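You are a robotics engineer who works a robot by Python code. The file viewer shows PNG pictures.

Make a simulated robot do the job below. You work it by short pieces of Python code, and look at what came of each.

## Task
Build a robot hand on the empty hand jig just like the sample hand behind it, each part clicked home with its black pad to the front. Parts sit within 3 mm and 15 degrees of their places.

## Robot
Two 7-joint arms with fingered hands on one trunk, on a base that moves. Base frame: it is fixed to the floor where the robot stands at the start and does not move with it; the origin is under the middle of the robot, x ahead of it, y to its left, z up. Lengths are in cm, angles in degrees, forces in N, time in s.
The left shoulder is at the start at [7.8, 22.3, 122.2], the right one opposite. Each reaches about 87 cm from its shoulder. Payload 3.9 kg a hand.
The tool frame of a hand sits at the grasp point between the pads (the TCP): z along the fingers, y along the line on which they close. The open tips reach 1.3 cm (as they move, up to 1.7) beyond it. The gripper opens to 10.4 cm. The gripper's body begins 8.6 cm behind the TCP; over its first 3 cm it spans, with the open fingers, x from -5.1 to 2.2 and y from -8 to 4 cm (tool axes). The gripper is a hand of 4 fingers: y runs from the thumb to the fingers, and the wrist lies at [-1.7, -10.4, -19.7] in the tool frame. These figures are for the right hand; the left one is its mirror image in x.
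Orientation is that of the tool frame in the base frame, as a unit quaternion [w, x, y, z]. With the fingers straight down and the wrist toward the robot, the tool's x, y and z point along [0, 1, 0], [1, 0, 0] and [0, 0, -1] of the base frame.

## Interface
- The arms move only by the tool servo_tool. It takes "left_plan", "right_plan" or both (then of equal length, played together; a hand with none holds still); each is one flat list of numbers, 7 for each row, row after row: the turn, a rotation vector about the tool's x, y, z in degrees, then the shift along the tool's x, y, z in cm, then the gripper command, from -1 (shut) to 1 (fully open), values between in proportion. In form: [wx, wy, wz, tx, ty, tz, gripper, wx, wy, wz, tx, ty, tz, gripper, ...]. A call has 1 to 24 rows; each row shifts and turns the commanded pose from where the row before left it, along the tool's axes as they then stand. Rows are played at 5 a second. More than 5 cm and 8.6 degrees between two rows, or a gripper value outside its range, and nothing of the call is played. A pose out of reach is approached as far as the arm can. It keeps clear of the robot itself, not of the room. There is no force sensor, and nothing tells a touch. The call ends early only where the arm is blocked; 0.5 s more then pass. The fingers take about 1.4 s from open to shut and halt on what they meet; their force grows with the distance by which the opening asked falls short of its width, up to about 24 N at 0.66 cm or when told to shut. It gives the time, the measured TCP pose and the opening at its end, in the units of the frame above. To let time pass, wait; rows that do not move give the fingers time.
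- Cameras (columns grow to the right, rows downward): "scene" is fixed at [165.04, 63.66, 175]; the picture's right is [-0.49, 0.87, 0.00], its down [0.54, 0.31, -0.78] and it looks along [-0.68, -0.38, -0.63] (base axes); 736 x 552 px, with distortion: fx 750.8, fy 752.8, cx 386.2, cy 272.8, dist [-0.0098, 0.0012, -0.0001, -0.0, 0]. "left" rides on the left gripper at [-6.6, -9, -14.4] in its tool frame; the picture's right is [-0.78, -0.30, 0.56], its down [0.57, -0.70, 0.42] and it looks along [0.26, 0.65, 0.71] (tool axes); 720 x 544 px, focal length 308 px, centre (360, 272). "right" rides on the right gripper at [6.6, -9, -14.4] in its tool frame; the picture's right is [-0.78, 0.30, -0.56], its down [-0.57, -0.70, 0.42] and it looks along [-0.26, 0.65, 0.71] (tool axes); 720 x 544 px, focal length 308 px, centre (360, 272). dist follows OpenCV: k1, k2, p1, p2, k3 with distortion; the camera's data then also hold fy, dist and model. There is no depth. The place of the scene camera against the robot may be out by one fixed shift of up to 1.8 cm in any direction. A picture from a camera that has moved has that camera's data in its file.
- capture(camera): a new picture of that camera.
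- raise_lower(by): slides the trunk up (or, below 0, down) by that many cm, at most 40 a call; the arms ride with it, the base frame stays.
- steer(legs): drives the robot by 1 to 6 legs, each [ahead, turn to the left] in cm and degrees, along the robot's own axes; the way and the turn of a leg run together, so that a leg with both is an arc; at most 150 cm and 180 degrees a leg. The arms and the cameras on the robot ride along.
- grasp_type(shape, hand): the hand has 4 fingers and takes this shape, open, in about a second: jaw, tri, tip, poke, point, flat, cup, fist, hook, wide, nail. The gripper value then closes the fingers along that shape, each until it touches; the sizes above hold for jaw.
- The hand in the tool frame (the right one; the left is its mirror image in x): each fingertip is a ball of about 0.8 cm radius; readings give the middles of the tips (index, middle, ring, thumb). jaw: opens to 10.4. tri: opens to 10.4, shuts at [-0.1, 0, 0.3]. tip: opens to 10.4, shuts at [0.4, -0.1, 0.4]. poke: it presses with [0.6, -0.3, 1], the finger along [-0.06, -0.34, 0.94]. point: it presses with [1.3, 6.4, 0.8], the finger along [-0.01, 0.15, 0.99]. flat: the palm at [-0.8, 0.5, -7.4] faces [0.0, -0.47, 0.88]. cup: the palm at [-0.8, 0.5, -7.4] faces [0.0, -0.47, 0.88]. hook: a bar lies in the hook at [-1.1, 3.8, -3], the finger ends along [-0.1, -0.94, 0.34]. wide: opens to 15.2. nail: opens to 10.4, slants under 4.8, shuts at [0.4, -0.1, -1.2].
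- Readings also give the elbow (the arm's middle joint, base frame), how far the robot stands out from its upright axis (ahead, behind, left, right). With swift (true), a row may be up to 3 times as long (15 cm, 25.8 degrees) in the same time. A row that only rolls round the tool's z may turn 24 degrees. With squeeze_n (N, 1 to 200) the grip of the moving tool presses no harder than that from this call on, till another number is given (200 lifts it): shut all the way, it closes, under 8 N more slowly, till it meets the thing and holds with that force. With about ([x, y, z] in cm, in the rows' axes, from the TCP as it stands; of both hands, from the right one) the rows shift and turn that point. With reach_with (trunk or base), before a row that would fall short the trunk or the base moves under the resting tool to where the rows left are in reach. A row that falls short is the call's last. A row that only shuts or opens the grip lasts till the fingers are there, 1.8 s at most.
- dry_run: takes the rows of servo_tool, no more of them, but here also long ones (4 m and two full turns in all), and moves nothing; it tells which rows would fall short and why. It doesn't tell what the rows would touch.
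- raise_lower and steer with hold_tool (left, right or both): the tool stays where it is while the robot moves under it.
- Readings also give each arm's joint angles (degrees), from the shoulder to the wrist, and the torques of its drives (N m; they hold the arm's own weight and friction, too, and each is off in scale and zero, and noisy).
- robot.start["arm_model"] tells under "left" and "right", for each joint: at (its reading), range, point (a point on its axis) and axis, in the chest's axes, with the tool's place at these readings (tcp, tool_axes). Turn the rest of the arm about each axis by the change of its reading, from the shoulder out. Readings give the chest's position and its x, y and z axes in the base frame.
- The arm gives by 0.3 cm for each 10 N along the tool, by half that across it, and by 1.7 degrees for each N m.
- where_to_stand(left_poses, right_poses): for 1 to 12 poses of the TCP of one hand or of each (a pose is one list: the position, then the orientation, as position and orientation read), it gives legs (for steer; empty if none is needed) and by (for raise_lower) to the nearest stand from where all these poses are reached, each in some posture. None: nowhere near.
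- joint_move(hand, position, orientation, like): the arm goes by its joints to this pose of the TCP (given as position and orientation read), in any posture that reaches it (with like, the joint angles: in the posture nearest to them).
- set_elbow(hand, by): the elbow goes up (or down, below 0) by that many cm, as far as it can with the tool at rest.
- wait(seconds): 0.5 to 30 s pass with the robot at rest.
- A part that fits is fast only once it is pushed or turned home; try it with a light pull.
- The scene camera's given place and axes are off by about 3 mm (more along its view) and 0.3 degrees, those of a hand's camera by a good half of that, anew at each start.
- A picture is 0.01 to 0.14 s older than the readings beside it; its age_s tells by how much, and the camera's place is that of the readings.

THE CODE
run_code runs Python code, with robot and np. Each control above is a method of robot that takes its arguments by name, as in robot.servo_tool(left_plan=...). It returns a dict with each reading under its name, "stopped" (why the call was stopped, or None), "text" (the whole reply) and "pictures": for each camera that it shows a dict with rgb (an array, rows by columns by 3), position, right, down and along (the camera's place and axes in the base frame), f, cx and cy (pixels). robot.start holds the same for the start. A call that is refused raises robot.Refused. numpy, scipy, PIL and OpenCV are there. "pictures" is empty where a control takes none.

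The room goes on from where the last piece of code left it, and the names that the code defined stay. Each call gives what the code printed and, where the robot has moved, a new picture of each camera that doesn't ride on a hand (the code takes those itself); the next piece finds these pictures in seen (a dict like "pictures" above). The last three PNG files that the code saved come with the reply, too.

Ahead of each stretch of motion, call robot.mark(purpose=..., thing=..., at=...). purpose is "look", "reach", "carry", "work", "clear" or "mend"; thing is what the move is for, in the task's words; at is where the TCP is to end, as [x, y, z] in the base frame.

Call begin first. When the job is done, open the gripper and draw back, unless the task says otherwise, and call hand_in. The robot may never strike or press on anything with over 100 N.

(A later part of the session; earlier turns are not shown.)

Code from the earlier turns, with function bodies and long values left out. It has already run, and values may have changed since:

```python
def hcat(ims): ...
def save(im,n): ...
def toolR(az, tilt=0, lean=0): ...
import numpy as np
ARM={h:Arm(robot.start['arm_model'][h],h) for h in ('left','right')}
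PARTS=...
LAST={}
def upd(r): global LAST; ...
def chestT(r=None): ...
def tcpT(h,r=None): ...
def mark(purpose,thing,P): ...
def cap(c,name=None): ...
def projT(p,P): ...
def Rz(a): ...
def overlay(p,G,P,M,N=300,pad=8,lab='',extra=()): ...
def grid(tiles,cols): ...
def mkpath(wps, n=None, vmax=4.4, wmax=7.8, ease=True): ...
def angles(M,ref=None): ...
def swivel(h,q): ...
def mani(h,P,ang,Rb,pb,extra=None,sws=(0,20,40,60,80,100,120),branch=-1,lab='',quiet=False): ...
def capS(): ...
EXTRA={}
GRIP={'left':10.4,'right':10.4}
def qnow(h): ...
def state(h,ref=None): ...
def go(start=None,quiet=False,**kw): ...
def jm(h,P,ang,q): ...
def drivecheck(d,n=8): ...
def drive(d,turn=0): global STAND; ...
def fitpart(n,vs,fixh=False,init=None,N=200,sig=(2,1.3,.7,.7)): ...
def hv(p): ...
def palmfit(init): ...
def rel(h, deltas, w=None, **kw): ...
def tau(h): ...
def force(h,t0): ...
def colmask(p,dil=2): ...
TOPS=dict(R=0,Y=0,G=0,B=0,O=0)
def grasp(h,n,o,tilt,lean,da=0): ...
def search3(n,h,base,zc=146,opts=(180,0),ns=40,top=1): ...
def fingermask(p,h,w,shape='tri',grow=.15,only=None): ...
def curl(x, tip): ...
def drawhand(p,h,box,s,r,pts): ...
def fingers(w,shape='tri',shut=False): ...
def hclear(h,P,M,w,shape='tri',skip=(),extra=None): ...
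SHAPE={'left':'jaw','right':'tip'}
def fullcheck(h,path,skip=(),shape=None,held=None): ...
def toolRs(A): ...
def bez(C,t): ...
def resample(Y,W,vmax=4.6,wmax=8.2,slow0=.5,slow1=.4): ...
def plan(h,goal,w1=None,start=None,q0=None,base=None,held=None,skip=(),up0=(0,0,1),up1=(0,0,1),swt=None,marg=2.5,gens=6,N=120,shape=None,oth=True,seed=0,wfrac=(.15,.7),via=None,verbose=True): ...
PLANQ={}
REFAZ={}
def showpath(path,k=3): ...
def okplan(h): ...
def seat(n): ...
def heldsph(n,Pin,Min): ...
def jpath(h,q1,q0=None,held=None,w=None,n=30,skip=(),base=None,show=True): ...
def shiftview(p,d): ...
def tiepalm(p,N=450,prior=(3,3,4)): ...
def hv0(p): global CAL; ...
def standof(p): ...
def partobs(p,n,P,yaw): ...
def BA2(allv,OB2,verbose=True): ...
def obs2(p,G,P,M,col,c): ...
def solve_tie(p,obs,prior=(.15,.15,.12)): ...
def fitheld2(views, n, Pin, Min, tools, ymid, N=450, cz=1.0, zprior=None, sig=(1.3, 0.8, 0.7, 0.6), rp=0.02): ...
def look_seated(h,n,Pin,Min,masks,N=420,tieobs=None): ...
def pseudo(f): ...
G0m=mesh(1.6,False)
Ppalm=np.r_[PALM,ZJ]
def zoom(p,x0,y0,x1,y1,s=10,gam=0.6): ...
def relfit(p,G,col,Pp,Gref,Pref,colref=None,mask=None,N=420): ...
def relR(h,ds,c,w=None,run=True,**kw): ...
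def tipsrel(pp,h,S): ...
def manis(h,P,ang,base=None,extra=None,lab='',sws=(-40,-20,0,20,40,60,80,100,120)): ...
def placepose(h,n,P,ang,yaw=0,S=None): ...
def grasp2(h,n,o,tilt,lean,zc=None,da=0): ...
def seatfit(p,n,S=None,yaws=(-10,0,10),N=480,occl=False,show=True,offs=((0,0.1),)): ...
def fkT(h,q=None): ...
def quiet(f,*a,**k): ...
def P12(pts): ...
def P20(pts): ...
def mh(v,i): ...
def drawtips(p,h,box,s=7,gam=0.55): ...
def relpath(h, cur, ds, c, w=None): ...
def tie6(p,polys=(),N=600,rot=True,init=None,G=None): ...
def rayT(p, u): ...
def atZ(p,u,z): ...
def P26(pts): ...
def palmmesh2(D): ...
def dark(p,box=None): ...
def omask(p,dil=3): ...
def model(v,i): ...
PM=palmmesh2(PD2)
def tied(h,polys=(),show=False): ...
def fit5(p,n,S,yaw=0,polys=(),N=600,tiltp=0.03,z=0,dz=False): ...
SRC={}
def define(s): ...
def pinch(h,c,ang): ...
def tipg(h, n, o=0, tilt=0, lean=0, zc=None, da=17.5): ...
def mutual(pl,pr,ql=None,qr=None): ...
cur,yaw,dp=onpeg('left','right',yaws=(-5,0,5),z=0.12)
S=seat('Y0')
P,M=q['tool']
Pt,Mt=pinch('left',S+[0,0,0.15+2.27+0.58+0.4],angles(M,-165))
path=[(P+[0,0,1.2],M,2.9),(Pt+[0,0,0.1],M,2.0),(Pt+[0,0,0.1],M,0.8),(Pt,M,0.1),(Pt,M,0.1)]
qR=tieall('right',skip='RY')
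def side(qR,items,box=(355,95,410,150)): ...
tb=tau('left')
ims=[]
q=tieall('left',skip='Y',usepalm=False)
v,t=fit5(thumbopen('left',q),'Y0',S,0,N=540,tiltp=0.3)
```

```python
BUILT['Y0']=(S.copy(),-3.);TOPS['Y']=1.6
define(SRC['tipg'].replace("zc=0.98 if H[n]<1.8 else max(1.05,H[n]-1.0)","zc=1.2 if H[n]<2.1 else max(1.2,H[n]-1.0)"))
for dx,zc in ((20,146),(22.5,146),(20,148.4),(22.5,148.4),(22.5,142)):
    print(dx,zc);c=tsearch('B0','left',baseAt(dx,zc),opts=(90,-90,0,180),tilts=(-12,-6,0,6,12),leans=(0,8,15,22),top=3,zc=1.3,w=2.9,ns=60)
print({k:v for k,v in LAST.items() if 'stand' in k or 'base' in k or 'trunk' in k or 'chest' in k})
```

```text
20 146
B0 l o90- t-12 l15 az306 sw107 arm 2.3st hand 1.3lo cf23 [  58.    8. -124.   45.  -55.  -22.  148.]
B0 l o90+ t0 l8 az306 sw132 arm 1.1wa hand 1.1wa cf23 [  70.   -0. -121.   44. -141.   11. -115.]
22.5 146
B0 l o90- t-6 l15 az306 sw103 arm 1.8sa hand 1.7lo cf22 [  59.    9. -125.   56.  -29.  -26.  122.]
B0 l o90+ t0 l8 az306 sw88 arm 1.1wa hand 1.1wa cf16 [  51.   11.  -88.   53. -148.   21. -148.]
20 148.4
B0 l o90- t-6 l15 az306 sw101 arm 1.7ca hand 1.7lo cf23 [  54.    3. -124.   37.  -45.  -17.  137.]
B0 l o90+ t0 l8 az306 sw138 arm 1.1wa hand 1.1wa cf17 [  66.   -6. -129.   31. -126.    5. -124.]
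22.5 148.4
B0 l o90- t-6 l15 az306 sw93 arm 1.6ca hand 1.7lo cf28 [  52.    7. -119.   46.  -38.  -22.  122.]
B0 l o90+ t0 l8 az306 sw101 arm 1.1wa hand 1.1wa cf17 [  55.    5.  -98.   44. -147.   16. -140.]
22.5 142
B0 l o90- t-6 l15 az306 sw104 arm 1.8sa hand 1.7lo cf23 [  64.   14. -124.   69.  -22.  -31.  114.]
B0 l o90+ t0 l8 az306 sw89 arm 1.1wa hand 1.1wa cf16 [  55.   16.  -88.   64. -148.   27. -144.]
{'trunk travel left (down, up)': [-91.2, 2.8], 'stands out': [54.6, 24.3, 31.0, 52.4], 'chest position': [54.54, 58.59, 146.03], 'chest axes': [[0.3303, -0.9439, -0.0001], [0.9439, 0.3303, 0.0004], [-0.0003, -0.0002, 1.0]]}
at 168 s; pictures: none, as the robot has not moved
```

```python
DX=21.5
BF=baseAt(DX)
cands=tsearch('B0','left',BF,opts=(90,),tilts=(-9,-6,-3,0),leans=(10,12,15,18),top=3,zc=1.3,w=2.9,ns=60)
def tipsz(h,P,ang):
    M=toolR(*ang);m=ARM[h].m;return [(P+M@np.array(t))[2].round(2)-85 for t in ((0.8*m,1.45,0.36),(-0.1*m,-1.55,0.27))]
for t,l in ((-6,15),(0,12),(-3,15),(3,12),(0,15)):
    P,ang=tipg('left','B0',90,t,l,1.3);D=hclear('left',P,toolR(*ang),2.9,'tip',skip=('B0',));print(t,l,ang.round(0),'index,thumb z',np.round(tipsz('left',P,ang),2),{k:round(v,1) for k,v in D.items() if v<2.6})
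    mani('left',P,ang,*BF,extra=EXTRA,sws=(70,80,90,100,110,120,130))
```

```text
B0 l o90- t-6 l12 az306 sw105 arm 1.9wa hand 1.7lo cf22 [  60.    9. -125.   52.  -33.  -21.  128.]
B0 l o90+ t0 l10 az306 sw77 arm 1.4wa hand 1.4wa cf12 [  46.   10.  -78.   51. -152.   23. -159.]
-6 15 [306. -11.  12.] index,thumb z [1.46 1.2 ] {'table': 0.1, 'wall': 2.4, 'sample': 1.8, 'loose': 1.7}
 l [306.41 -10.6   12.23]  70:-2.9ca/35 80:-0.9ca/35 90:0.6ca/33 100:1.8sa/25 110:1.8sa/16 120:1.8sa/10 130:1.8sa/2
0 12 [306.  -4.  11.] index,thumb z [1.29 1.35] {'table': 0.4, 'wall': 1.7, 'sample': 1.2, 'loose': 2.0}
 l [306.46  -3.96  11.34]  70:-2.3ca/34 80:-0.7ca/33 90:0.8ca/31 100:1.2sa/25 110:1.2sa/16 120:1.2sa/13 130:1.2sa/1
-3 15 [307.  -8.  13.] index,thumb z [1.38 1.27] {'table': 0.2, 'wall': 2.3, 'sample': 1.4, 'loose': 1.9}
 l [306.57  -7.8   13.19]  70:-2.5ca/34 80:-1.3ca/34 90:0.5ca/32 100:1.4sa/24 110:1.4sa/16 120:1.4sa/7 130:1.4sa/2
3 12 [307.  -1.  12.] index,thumb z [1.21 1.43] {'table': 0.4, 'wall': 1.5, 'sample': 0.8, 'loose': 2.1}
 l [306.5   -1.13  12.31]  70:-2.2ca/32 80:-0.7ca/32 90:0.6ca/31 100:0.8sa/22 110:0.8sa/17 120:0.8sa/8 130:0.8sa/1
0 15 [307.  -5.  14.] index,thumb z [1.29 1.35] {'table': 0.4, 'wall': 2.1, 'sample': 1.0, 'loose': 2.0}
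 l [306.68  -4.99  14.17]  70:-2.7ca/33 80:-1.1ca/33 90:0.1ca/32 100:1.0sa/23 110:1.0sa/14 120:1.0sa/7 130:1.0sa/1
at 168 s; pictures: none, as the robot has not moved
```

```python
define('''
def drvclear(h,q,b0,dx,held=None,w=3.0,n=12):
    Rb,pb=b0;a=ARM[h];Ds=[];t,Mc=a.fk(q)[:2]
    for s in np.linspace(0,dx,n):
        p_=pb+Rb[:,0]*s;D={k:float(v) for k,v in clear(a,q,Rb,p_,EXTRA,names=True).items()};P,M=p_+Rb@t,Rb@Mc
        Dh=hclear(h,P,M,w,'tip',skip=(held[0],) if held else ())
        if held:
            C,r=heldsph(*held);C=P+C@M.T
            for k,f in {**OBS,**EXTRA}.items(): Dh[k]=min(Dh[k],float((f(C)-r).min()))
        Ds.append({k:min(D.get(k,99),Dh.get(k,99)) for k in set(D)|set(Dh)})
    return {k:round(min(d[k] for d in Ds),1) for k in Ds[0] if min(d[k] for d in Ds)<6}
def qat(h,P,ang,base,sw,br=-1,near=None):
    Rb,pb=base;q=manifold(h,P,toolR(*ang),Rb,pb,EXTRA,700,False);q=q[q[:,5]*br>0];s=swivel(h,q)
    k=np.where(np.abs(s-sw)<4)[0]
    if not len(k): k=np.array([np.abs(s-sw).argmin()])
    return q[k[comfort(ARM[h],q[k]).argmax()]] if near is None else q[k[np.abs(q[k]-near).sum(1).argmin()]]
def simcheck(h,q0,path,base,start,skip=(),held=None,lab=''):
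    Rb,pb=base;qs,es,D=simpath(h,q0,path,Rb,pb,EXTRA)
    print(lab,h,len(path),'rows err',es.max().round(2),'comfort',comfort(ARM[h],qs).min().round(0),'end',qs[-1].round(0),'sw',swivel(h,qs[-1]).round(0),'arm',summ(D),'hand',pclear(h,path,'tip',skip=skip,start=start),'held',heldclear(path,held[1],held[2],mesh(H[held[0]],held[0][1]=='3')) if held else '')
    return qs
''')
BN=chestT()
gB=tipg('left','B0',90,-3,13,1.3);gB=(gB[0],gB[1]-[360,0,0]);print(gB)
qg=qat('left',*gB,BF,110);print(qg.round(0),swivel('left',qg))
opts=[]
for Pp,Ap in (((46,33,117.5),(-55,-5,8)),((44,36,117.5),(-55,-10,5)),((47,30,117),(-60,0,10))):
    up=plan('left',(Pp,Ap),w1=2.9,start=(gB[0],gB[1],2.9),q0=qg,base=BF,skip=('B0',),oth=False,up1=(0,0,-0.5),marg=3)
    qp=PLANQ['left'].copy();print('   drive',drvclear('left',qp,BN,DX));showpath(up,2);opts.append((Pp,Ap,up,qp))
```

```text
(array([50.35, 28.16, 86.71]), array([-53.57,  -7.11,  11.31]))
[  62.    7. -128.   54.  -21.  -23.  120.] 107.2678854496368
plan left 9 rows cost 20.1 {'err': 0.01, 'arm': 2.0, 'hand': 0.04, 'handmin': 1.39, 'comfort': 11.0, 'sw': 138.0, 'len': 32.0} [ 118.   37. -136.  122.    3.  -27.  120.]
   drive {'wall': 5.7, 'card': 4.2}
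(50,28,89|-54,-7,11) > (50,28,97|-59,-4,8) > (48,29,105|-61,-3,7) > (47,31,113|-58,-4,7) > (46,33,118|-55,-5,8)
plan left 9 rows cost 20.0 {'err': 0.01, 'arm': 2.0, 'hand': 0.17, 'handmin': 0.64, 'comfort': 12.0, 'sw': 128.0, 'len': 33.0} [ 110.   49. -135.  128.  -11.  -30.  120.]
   drive {'card': 4.0}
(50,28,89|-55,-7,10) > (49,29,97|-60,-6,7) > (49,32,106|-62,-7,4) > (46,35,113|-58,-10,4) > (44,36,118|-55,-10,5)
plan left 9 rows cost 19.9 {'err': 0.01, 'arm': 2.0, 'hand': 0.11, 'handmin': 0.46, 'comfort': 10.0, 'sw': 146.0, 'len': 31.0} [ 124.   27. -137.  115.   10.  -19.  119.]
   drive {'wall': 4.6, 'card': 3.7}
(50,28,89|-55,-6,11) > (49,29,96|-59,-5,8) > (49,29,104|-61,-4,7) > (48,30,113|-60,-3,8) > (47,30,117|-60,0,10)
at 168 s; pictures: none, as the robot has not moved
```

```python
Pp,Ap,up,qp=opts[1]
Pn=np.array(Pp)-BN[0][:,0]*DX;print(Pn)
P0,A0,w0=state('left',-165);REFAZ['left']=-165
pl=plan('left',(Pn,Ap),w1=2.9,start=(P0,A0,2.5),swt=128,up1=(0,0,-0.5),gens=8);showpath(pl,2);q1=PLANQ['left'].copy()
print('drive',drvclear('left',q1,BN,DX))
dn=[(P,M,2.9) for P,M,w in up[::-1][1:]]
qs=simcheck('left',q1,dn,BF,(np.array(Pp,float),toolR(*Ap),2.9),skip=('B0',),lab='down')
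jpath('left',qp);
```

```text
[ 22.51  36.76 117.5 ]
plan left 16 rows cost 38.6 {'err': 0.01, 'arm': 6.0, 'hand': 1.39, 'handmin': 1.78, 'comfort': 10.0, 'sw': 60.0, 'len': 23.0} [ 34.  48. -63. 134.  22. -59.  35.]
(11,33,104|-159,-1,-1) > (15,35,108|-143,-2,-3) > (18,36,111|-127,-2,-4) > (20,36,114|-111,-2,-4) > (21,36,116|-95,-3,-3) > (22,36,117|-79,-5,-1) > (22,37,118|-64,-8,3) > (23,37,118|-55,-10,5)
drive {'card': 4.0}
down left 8 rows err 0.02 comfort 13.0 end [ 26.  10. -71.  65.  -4. -27.  32.] sw 37.0 arm {'table': 5.2, 'wall': 2.1, 'card': -3.9, 'strut': 1.3, 'sample': 2.4} hand {'table': 2.46, 'wall': 2.06, 'card': 1.69, 'sample': 2.4, 'loose': 2.13} held 
jpath left dq [  57.   30.  -54.   30. -103.   46.  207.] off 9.6 sink 0.3 arm {'card': 4.7, 'strut': 5.5, 'built': 5.0} hand {'card': 1.8, 'strut': 2.6, 'built': 0.8}
at 168 s; pictures: none, as the robot has not moved
```

```python
for P1,A1 in (((9,33,107),(-155,0,0)),((8,34,110),(-145,0,0)),((6,34,108),(-150,0,0))):
    pre=mkpath([(P0,A0,2.5),(P0+[0,0.2,2.5],A0+[2,0,0],2.7),(np.array(P1,float),A1,2.9)])
    qs=simcheck('left',qnow('left'),pre,BN,(P0,toolR(*A0),2.5))
    t,D,Dh=jpath('left',qp,q0=qs[-1],w=2.9);print(t[::5].round(0).tolist())
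```

```text
left 4 rows err 0.01 comfort 34.0 end [ 54.  28. -75. 110.  92. -74. -69.] sw 70.0 arm {} hand {'built': 1.94} held 
jpath left dq [  57.   21.  -60.   18. -103.   44.  189.] off 6.9 sink 0.8 arm {} hand {'card': 4.8, 'strut': 5.9}
[[9.0, 33.0, 107.0], [15.0, 35.0, 106.0], [21.0, 36.0, 108.0], [24.0, 36.0, 110.0], [26.0, 35.0, 113.0], [25.0, 36.0, 116.0]]
 left 5 rows err 0.01 comfort 24.0 end [ 52.  35. -73. 120.  89. -70. -56.] sw 70.0 arm {} hand {'built': 2.0} held 
jpath left dq [  58.   14.  -62.    8. -100.   40.  177.] off 5.1 sink 1.1 arm {} hand {}
[[8.0, 34.0, 110.0], [13.0, 35.0, 109.0], [18.0, 36.0, 110.0], [22.0, 35.0, 112.0], [23.0, 35.0, 114.0], [23.0, 35.0, 116.0]]
 left 4 rows err 0.01 comfort 25.0 end [ 51.  33. -76. 119.  88. -71. -60.] sw 69.0 arm {} hand {'built': 2.04} held 
jpath left dq [ 59.  16. -59.   8. -99.  41. 180.] off 5.7 sink 0.9 arm {} hand {}
[[6.0, 34.0, 108.0], [12.0, 36.0, 107.0], [17.0, 36.0, 108.0], [21.0, 36.0, 110.0], [23.0, 35.0, 113.0], [23.0, 36.0, 116.0]]
at 168 s; pictures: none, as the robot has not moved
```

```python
print('right drive',drvclear('right',qnow('right'),BN,DX,w=3.4))
mark('reach',label('O3'),np.array([41.3,9.5,86.5]))
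upd(robot.grasp_type(shape='tip',hand='right'));SHAPE['right']='tip';GRIP['right']=10.4
PR,MR=tcpT('right')
pathR=[(PR,MR,w) for w in (8.2,6.0,4.2,3.4)]
mark('reach',label('B0'),gB[0])
r=go(left=pre,right=pathR)
t,D,Dh=jpath('left',qp,w=2.9)
r=jm('left',Pn,Ap,qp)
print('left drive',drvclear('left',qnow('left'),chestT(),DX));print('right drive',drvclear('right',qnow('right'),chestT(),DX,w=3.4))
drivecheck(DX)
```

```text
right drive {'sample': 2.9, 'wall': 3.9, 'tubes': 5.9}
left P[  6.03  33.97 107.97] ang[-150.    -0.1   -0.2] w3.0 sw69 q[ 51.  33. -76. 119.  88. -71. -60.] zc146.0 {} err[ 0.03 -0.03 -0.03] [0.1 0.1 0. ]
right P[21.24 10.21 96.87] ang[106.7  -6.1   2.2] w3.73 sw82 q[ 23.  56. -47.  61. -68.  78.  59.] zc146.0 {} err[ 0.    0.   -0.01] [0. 0. 0.]
jpath left dq [ 59.  16. -59.   8. -99.  41. 180.] off 5.7 sink 0.9 arm {} hand {}
Traceback (most recent call last):
  File "code180", line 9, in <module>
    r=jm('left',Pn,Ap,qp)
TypeError: 'dict' object is not callable
at 170 s; pictures: scene
```

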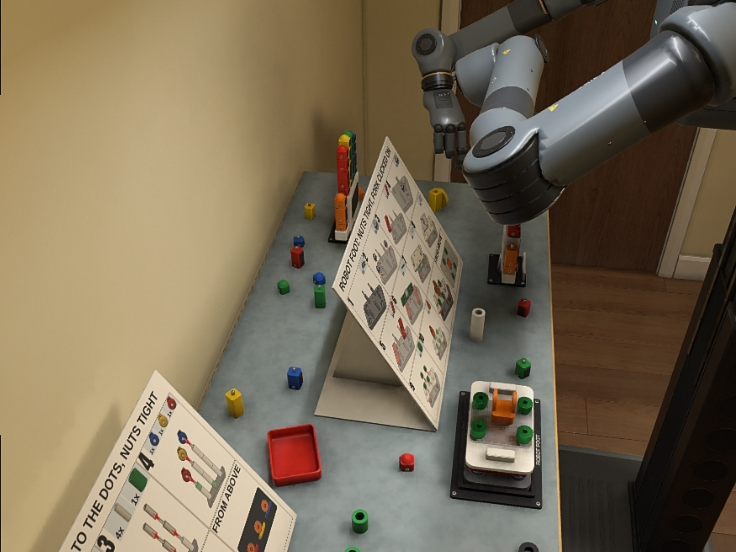

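```python
define('''
def quatB(M):
    x,y,z,w=Rot.from_matrix(RT@M).as_quat();return [float(w),float(x),float(y),float(z)]
def jm(h,P,ang,q):
    r=upd(robot.joint_move(hand=h,position=[float(v) for v in T2B(np.array(P,float))],orientation=quatB(toolR(*ang)),like=[float(v) for v in q]))
    if r['stopped']: print('STOPPED',r['stopped'])
    rep(h,(np.array(P,float),toolR(*ang)));return r
''')
print(quatB(tcpT('left')[1]),LAST['left_orientation'])
r=jm('left',Pn,Ap,qp);REFAZ['left']=-55
print('left drive',drvclear('left',qnow('left'),chestT(),DX));print('right drive',drvclear('right',qnow('right'),chestT(),DX,w=3.4))
```

```text
[0.0010003541880849736, -0.4331533634407934, 0.9013191234645611, 0.0010003541880849733] [0.001, -0.433, 0.901, 0.001]
left P[ 22.42  36.7  117.47] ang[-55.1  -9.9   5.1] w3.0 sw128 q[ 111.   50. -135.  128.  -11.  -30.  119.] zc145.8 {} err[-0.09 -0.05 -0.03] [ 0.1  0.  -0.1]
left drive {'card': 4.0}
right drive {'sample': 2.8, 'wall': 3.9, 'tubes': 5.9}
at 174 s; pictures: scene
```

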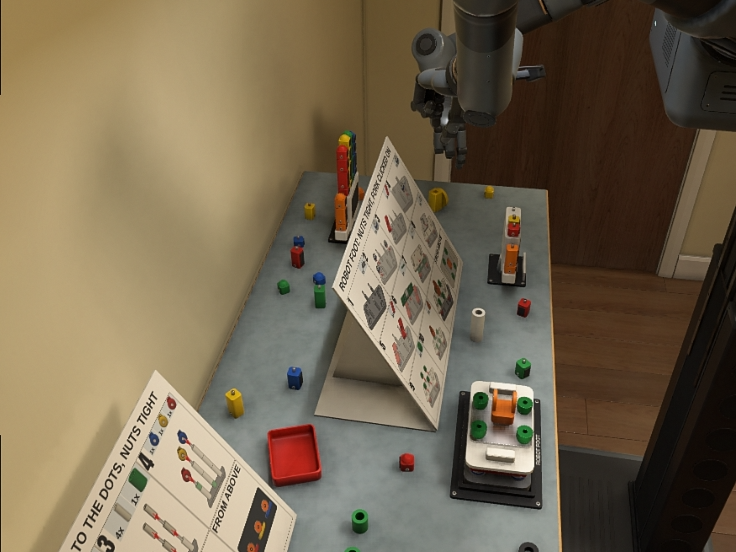

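```python
r=drive(DX)
vL=hv(cap('left'));vR=hv(cap('right'))
save(hcat([vL['rgb'],vR['rgb']]),'a.png')
```

```text
drive None [ 0.2 40.8 -1.6] [  1.35  40.74 145.72] -1.92
left P[ 44.61  36.09 117.28] ang[-55.   -9.6   4.8] w3.0 sw128 q[ 111.   50. -135.  128.  -10.  -30.  119.] zc145.7 {}
right P[43.22  9.5  96.76] ang[106.8  -6.    2.3] w3.56 sw82 q[ 23.  56. -47.  61. -68.  78.  59.] zc145.7 {'wall': 3.0, 'sample': 4.6}
at 175 s; pictures: scene, a.png
```

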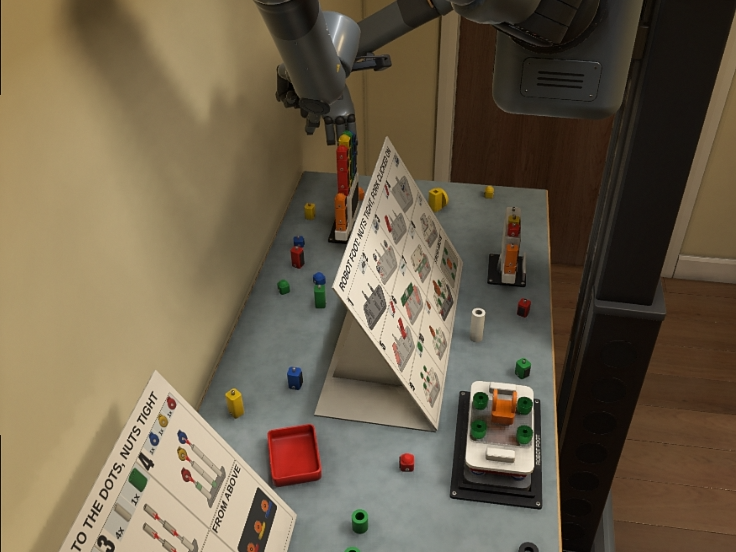

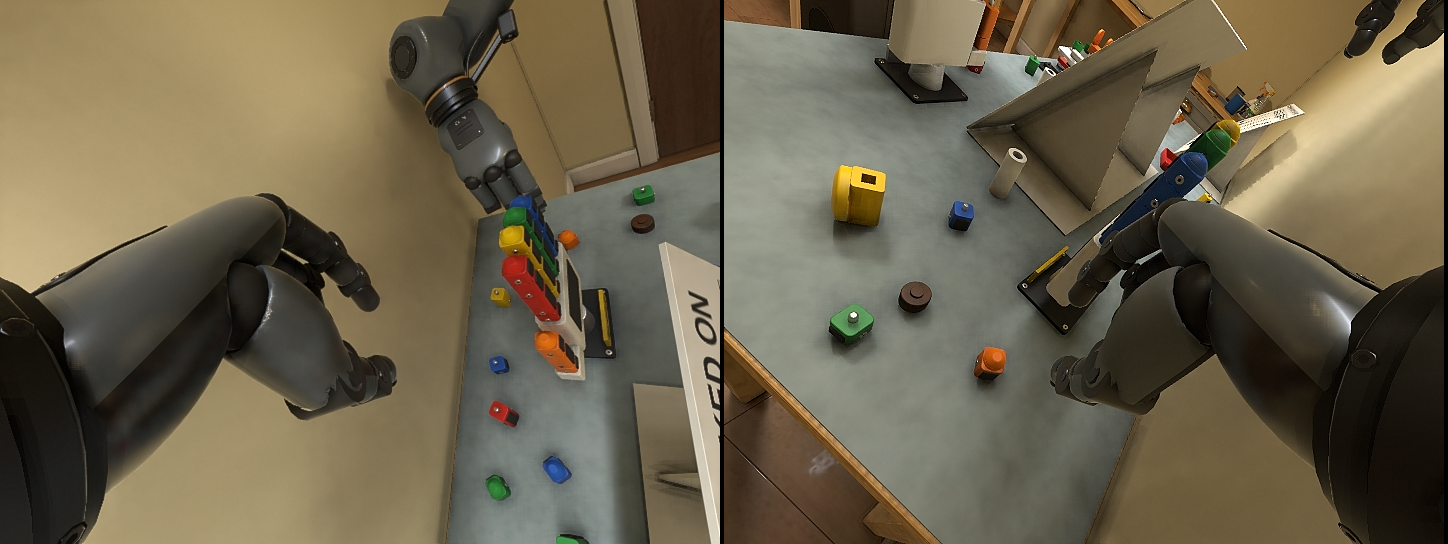

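```python
define(SRC['screws'].replace("def screws(p,occ=None,R=11):","def screws(p,occ=None,R=11,keys=('jbl','jbr','jfl','jfr')):").replace("for k in ('jbl','jbr','jfl','jfr'):\n        X=PT[k]","for k in keys:\n        X=PT[k]"))
for h,p in (('left',vL),('right',vR)):
    ob=screws(p,keys=('jbl','jbr','jfl','jfr','sfl','sfr','sbl','sbr'),R=8)
    print(h,[(k,(u-projT(p,X)).round(1).tolist()) for k,X,u in ob])
vS=capS();ts=[]
for n,vs in (('B0',[vL,vS]),('O3',[vR,vL]),('R1',[vL,vS]),('G3',[vL,vS]),('B3',[vL]),('Y2',[vL,vS]),('G0',[vR,vL]),('B2',[vR])):
    v,t=fitpart(n,vs,fixh=True,N=220);print('     was',np.round(PARTS[n][:3],2));ts+=t
save(grid(ts,7),'a.png')
```

```text
left [('sfl', [1.8, 0.2]), ('sfr', [3.5, -4.7]), ('sbl', [0.8, 4.3])]
right [('jbr', [0.2, -1.0]), ('sfr', [-0.6, -1.2]), ('sbr', [-0.5, -1.6])]
B0 [ 50.    28.06 198.31   1.6 ] dev 0.09 11.8
     was [ 50.07  28.08 197.06]
O3 [ 40.91   9.44 -54.43   2.05] dev 0.05 63.1
     was [ 40.93   9.38 -55.6 ]
R1 [ 48.59  34.49 160.7    3.8 ] dev 0.05 22.9
     was [ 48.64  34.47 160.42]
G3 [ 49.41  42.47 -50.31   1.75] dev 0.07 11.0
     was [ 49.49  42.42 -51.62]
B3 [ 43.29  39.13 -46.4    1.5 ] dev 0.0 12.9
     was [ 43.43  39.06 -48.2 ]
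Y2 [ 49.93  18.04 262.11   2.9 ] dev 0.03 11.1
     was [ 49.88  18.08 265.04]
G0 [ 32.22   4.49 -85.92   1.6 ] dev 0.09 59.8
     was [ 32.27   4.48 -85.85]
B2 [ 28.25  18.01 -41.81   2.22] dev 0.0 13.4
     was [ 28.32  17.92 -41.03]
at 175 s; pictures: a.png
```

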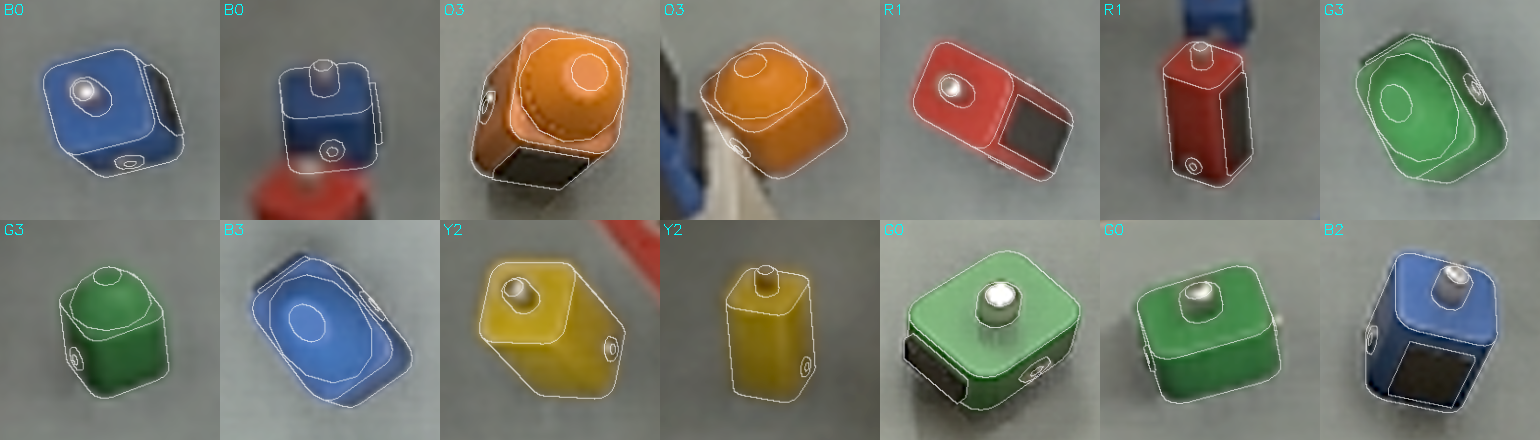

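```python
import time
print(type(SRC), len(SRC))
if isinstance(SRC,dict):
    print(list(SRC.keys()))
    for k in ['see','pick','carryplan','measure','put','onpeg','turn','finish','click','release','shut','descend','tipg','pinch','tsearch']:
        if k in SRC: print(SRC[k]); print()
```

```text
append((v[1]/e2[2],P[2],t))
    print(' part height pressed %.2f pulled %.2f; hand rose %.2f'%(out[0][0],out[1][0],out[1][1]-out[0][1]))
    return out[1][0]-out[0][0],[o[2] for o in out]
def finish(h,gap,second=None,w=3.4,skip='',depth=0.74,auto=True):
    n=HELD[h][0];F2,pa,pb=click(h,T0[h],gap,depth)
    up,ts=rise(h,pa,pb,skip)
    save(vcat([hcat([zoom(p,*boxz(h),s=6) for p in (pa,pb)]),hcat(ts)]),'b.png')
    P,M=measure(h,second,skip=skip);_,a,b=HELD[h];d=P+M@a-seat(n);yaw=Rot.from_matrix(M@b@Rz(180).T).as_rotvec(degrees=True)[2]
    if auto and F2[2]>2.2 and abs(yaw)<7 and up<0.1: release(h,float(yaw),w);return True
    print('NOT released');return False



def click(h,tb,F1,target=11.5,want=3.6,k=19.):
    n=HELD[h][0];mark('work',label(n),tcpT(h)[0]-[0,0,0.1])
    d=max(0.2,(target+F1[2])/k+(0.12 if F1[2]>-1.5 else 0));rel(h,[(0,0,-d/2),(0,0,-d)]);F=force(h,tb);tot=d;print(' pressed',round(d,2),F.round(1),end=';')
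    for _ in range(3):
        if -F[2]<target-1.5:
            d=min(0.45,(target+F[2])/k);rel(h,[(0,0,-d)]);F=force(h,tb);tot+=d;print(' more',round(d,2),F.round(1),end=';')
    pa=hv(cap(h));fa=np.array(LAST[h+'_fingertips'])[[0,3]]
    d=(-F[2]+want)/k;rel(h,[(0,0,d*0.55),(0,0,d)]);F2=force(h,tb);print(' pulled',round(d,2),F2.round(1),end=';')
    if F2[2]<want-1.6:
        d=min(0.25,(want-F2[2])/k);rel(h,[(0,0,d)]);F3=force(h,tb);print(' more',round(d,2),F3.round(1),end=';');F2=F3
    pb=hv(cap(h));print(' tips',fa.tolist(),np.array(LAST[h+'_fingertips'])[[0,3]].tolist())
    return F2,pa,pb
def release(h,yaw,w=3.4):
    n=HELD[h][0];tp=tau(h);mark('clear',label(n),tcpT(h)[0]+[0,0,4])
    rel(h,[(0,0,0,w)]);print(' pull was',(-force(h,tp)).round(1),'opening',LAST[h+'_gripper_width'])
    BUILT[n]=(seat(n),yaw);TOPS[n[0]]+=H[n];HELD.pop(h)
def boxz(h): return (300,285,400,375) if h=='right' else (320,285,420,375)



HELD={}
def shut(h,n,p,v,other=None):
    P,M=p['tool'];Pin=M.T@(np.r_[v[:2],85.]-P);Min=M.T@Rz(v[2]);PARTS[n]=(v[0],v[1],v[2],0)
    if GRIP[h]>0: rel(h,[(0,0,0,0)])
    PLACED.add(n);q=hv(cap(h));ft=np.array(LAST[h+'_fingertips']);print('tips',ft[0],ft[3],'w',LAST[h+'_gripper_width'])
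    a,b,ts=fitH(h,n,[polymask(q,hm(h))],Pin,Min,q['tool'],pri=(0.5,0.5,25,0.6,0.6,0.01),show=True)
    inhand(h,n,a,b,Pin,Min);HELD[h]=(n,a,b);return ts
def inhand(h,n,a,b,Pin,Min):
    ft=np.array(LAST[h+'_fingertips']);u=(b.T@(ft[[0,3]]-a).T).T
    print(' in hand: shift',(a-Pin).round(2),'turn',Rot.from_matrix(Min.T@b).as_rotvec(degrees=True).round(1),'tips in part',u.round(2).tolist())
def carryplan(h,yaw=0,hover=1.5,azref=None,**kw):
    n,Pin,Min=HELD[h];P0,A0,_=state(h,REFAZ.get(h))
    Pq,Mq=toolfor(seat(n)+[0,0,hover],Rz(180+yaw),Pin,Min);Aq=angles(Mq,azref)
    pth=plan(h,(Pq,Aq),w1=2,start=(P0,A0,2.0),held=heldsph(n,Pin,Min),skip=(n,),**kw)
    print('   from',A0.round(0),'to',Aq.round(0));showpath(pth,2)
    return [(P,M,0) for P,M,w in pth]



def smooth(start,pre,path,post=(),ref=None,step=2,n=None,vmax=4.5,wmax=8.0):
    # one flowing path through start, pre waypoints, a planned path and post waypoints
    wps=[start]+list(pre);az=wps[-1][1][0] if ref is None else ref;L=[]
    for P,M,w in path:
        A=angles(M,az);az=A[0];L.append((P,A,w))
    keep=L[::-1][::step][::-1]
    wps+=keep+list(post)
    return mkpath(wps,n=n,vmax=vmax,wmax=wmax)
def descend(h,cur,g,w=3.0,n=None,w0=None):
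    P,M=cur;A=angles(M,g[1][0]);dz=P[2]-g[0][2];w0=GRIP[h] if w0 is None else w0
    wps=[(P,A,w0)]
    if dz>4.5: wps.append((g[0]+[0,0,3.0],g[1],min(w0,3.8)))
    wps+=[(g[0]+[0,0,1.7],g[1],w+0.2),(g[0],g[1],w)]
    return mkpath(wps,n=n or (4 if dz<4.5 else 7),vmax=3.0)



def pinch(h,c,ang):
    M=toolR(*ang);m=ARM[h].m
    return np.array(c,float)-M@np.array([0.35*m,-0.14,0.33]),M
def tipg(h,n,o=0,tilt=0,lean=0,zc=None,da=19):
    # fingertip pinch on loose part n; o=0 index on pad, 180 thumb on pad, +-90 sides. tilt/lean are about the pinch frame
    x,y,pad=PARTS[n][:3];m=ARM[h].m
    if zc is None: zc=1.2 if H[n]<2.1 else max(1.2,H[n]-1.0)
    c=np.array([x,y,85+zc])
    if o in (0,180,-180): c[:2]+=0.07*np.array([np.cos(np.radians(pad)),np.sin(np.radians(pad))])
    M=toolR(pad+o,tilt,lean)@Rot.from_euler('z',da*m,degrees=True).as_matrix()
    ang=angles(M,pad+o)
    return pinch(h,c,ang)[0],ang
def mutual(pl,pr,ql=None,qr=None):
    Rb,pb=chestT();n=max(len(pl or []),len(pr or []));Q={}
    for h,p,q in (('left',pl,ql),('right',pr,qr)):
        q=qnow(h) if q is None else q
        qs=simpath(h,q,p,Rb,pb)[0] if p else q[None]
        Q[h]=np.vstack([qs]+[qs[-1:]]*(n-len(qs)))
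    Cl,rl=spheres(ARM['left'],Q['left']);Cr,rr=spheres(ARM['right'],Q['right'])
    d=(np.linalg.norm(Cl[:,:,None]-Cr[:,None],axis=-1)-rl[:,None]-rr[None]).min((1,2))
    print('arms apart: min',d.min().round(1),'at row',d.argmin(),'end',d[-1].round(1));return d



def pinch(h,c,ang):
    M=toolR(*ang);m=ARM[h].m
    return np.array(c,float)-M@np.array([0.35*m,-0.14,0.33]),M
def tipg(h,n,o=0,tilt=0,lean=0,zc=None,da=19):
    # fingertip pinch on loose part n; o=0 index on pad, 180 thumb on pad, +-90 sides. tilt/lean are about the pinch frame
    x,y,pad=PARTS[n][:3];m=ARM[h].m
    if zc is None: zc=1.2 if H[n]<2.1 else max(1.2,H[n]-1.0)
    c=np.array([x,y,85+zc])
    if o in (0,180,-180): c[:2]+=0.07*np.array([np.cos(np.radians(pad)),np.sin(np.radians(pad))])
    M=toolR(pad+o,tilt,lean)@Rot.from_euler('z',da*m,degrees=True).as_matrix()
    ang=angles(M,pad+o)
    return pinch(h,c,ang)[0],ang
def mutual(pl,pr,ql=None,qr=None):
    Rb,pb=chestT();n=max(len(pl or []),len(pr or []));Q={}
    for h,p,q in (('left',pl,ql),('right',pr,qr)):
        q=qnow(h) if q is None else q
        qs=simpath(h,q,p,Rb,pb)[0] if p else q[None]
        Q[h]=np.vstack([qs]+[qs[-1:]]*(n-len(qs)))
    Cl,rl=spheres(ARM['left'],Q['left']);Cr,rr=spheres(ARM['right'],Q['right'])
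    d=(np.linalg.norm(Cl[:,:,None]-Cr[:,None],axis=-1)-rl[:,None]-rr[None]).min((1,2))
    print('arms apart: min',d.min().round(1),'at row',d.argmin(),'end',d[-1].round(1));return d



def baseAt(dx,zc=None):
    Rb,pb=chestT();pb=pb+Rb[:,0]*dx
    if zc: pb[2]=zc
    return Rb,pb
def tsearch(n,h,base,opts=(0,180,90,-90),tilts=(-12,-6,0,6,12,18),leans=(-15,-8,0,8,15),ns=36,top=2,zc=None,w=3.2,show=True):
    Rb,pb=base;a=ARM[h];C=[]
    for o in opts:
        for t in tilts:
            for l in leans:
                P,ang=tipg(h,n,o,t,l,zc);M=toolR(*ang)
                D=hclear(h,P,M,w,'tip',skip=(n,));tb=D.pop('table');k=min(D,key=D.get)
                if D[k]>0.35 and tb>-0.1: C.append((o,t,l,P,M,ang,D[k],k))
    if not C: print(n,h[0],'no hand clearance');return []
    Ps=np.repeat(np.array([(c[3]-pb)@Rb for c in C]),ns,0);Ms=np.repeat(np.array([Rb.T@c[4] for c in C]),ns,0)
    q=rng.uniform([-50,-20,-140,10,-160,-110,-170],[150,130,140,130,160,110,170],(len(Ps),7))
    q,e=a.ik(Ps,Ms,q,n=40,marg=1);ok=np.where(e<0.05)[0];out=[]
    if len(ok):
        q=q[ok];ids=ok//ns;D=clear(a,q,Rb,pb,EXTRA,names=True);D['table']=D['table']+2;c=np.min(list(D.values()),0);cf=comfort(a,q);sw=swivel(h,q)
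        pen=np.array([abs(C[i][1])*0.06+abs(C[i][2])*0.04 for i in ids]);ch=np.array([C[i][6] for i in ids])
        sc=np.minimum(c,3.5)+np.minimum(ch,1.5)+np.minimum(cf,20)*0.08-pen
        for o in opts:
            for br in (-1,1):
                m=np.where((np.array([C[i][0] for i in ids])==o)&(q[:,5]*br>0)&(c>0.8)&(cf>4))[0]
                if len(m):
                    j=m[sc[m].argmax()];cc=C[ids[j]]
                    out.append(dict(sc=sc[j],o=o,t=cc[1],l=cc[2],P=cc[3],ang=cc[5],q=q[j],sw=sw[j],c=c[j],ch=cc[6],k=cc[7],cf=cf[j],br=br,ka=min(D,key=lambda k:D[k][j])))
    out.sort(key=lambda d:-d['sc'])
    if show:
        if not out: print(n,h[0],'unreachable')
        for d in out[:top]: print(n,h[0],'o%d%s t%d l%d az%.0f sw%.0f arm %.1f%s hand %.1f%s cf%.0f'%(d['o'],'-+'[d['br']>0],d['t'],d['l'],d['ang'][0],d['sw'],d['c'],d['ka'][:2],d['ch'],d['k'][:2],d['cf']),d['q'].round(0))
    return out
at 175 s; pictures: none, as the robot has not moved
```

```python
import inspect,re
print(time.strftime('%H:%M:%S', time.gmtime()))
def src(k):
    s=SRC[k];m=re.search(r'^def '+k+r'\(.*?(?=^def |^[A-Za-z_]+\s*=|\Z)',s,re.S|re.M)
    return m.group(0).rstrip() if m else s
for k in ['see','pick','measure','put','onpeg','turn','go','rel']:
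    print(src(k))
```

```text
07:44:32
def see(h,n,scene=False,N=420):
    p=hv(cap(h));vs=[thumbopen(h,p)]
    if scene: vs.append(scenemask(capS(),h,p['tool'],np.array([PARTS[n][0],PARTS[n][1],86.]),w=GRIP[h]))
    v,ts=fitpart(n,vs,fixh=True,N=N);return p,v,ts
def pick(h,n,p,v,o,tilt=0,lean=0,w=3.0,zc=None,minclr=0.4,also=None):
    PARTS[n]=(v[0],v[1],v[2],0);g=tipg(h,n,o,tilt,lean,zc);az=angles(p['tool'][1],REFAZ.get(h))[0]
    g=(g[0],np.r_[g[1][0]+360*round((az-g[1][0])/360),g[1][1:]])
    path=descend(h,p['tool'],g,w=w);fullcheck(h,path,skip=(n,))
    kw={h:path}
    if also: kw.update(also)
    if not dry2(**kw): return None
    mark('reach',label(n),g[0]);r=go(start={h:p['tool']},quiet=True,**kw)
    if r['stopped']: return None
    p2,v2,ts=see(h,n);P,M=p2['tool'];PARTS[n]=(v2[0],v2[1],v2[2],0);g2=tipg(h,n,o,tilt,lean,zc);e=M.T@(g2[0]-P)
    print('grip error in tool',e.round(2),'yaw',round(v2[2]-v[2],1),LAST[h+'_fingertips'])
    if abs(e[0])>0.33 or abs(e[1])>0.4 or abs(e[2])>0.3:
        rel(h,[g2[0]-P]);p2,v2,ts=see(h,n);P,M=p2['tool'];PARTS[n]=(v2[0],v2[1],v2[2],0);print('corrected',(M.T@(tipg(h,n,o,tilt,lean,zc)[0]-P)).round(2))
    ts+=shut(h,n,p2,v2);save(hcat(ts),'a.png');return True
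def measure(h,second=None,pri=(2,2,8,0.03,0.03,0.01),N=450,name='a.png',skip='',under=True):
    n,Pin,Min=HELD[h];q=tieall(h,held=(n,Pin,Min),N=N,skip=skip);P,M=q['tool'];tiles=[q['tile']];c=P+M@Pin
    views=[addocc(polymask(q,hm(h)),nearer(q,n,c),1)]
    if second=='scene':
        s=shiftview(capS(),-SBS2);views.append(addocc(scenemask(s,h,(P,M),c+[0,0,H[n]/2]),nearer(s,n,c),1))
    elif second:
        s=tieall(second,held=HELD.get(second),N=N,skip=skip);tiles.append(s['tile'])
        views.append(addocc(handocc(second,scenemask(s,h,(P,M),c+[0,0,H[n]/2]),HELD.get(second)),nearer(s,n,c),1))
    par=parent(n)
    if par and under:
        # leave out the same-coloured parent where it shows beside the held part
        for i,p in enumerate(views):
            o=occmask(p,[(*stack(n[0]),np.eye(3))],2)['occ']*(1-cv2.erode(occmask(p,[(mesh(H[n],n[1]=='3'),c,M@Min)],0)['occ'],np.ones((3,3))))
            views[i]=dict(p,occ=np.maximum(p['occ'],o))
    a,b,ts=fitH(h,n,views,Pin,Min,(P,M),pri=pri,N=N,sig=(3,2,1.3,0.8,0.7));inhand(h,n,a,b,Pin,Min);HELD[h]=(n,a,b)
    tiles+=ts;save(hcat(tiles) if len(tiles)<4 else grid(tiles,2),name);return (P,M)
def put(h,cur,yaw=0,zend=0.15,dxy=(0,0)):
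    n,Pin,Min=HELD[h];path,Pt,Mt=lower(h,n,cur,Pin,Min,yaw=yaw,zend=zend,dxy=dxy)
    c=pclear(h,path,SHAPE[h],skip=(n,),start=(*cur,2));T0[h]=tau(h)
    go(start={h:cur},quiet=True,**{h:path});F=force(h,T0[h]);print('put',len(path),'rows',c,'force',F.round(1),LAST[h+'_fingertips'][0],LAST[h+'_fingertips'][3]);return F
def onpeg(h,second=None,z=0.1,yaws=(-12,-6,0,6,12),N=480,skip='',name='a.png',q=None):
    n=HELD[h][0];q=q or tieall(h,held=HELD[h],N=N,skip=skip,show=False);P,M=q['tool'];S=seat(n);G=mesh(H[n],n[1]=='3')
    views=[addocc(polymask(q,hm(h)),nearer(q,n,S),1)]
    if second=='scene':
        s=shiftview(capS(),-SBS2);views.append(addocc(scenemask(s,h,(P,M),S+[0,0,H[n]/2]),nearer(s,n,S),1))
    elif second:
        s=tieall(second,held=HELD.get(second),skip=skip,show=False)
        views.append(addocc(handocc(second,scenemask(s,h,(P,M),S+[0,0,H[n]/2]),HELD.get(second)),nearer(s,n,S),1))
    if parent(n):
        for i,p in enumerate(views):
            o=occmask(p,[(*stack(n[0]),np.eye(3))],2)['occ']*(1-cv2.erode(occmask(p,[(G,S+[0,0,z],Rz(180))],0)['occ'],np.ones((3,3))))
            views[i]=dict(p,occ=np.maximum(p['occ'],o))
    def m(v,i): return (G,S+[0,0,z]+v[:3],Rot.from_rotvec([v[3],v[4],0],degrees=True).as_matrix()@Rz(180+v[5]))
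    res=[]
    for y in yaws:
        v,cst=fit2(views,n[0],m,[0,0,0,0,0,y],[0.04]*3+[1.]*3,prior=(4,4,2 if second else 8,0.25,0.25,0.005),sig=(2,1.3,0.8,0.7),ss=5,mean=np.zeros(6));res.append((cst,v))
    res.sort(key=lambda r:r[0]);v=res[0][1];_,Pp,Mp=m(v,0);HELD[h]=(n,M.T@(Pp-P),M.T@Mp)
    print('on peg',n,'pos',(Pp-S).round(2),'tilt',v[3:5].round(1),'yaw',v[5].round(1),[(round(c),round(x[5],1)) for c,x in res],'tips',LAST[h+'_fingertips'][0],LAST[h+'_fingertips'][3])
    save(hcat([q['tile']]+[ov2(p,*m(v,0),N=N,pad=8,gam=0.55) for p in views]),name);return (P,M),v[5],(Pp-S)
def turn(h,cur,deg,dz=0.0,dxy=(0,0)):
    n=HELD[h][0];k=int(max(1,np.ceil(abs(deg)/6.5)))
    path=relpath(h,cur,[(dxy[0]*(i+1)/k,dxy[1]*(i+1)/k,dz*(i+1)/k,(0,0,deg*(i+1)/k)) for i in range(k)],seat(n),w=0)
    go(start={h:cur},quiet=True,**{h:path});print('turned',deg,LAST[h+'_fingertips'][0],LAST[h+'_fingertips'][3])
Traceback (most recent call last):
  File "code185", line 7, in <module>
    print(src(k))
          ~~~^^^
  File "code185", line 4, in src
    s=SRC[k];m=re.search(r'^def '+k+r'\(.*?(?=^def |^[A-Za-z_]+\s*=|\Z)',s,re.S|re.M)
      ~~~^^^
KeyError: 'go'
at 175 s; pictures: none, as the robot has not moved
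```

```python
for k in ['plan','okplan','showpath','simcheck','mkpath','fit24','qat','jm','drvclear','drive','state']:
    print(src(k))
```

```text
Traceback (most recent call last):
  File "code186", line 2, in <module>
    print(src(k))
          ~~~^^^
  File "code185", line 4, in src
    s=SRC[k];m=re.search(r'^def '+k+r'\(.*?(?=^def |^[A-Za-z_]+\s*=|\Z)',s,re.S|re.M)
      ~~~^^^
KeyError: 'plan'
at 175 s; pictures: none, as the robot has not moved
```

```python
print(list(SRC.keys()))
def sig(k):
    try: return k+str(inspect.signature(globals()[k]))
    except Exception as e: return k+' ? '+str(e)
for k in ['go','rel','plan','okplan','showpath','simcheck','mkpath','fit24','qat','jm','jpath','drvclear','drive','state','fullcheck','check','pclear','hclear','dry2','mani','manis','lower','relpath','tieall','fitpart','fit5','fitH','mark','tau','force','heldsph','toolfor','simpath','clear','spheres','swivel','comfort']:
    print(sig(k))
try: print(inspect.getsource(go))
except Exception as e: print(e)
```

```text
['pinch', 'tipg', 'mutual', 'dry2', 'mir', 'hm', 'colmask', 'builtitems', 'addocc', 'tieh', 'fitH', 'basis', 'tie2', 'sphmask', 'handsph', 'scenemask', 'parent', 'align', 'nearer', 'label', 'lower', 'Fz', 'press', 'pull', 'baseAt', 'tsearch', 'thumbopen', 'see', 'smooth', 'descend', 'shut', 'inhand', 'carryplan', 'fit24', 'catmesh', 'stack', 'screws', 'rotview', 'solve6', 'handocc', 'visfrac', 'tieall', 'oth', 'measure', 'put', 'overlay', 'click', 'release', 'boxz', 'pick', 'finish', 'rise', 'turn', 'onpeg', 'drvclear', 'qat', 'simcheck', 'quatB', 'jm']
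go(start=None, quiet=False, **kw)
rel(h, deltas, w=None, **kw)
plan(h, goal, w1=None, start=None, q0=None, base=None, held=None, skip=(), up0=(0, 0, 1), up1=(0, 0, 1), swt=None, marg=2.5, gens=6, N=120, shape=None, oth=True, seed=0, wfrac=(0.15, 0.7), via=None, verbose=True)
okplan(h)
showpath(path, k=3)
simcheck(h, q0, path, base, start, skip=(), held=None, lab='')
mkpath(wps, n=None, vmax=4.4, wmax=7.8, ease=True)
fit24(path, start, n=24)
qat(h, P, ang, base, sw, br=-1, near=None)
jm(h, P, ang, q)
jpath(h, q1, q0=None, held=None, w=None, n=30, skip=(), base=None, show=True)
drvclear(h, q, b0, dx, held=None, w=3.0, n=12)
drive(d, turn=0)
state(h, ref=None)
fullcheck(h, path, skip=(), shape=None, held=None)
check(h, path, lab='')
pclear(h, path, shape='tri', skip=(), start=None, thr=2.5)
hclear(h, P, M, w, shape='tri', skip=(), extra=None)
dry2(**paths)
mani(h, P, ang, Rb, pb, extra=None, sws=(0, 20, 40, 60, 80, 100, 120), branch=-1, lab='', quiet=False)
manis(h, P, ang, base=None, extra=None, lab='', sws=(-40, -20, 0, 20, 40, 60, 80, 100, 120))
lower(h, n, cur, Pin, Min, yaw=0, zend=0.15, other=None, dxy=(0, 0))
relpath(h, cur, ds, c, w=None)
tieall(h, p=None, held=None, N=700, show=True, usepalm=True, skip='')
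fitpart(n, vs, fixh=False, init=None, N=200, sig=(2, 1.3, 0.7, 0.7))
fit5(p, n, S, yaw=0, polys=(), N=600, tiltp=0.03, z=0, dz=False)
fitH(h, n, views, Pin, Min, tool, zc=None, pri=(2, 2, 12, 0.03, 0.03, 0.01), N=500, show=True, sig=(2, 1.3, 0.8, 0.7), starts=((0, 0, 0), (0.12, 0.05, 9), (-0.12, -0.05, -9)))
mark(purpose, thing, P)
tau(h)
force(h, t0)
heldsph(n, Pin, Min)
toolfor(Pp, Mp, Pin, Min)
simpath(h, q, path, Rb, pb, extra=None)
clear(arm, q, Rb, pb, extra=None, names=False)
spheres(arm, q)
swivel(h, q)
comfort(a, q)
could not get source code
at 175 s; pictures: none, as the robot has not moved
```

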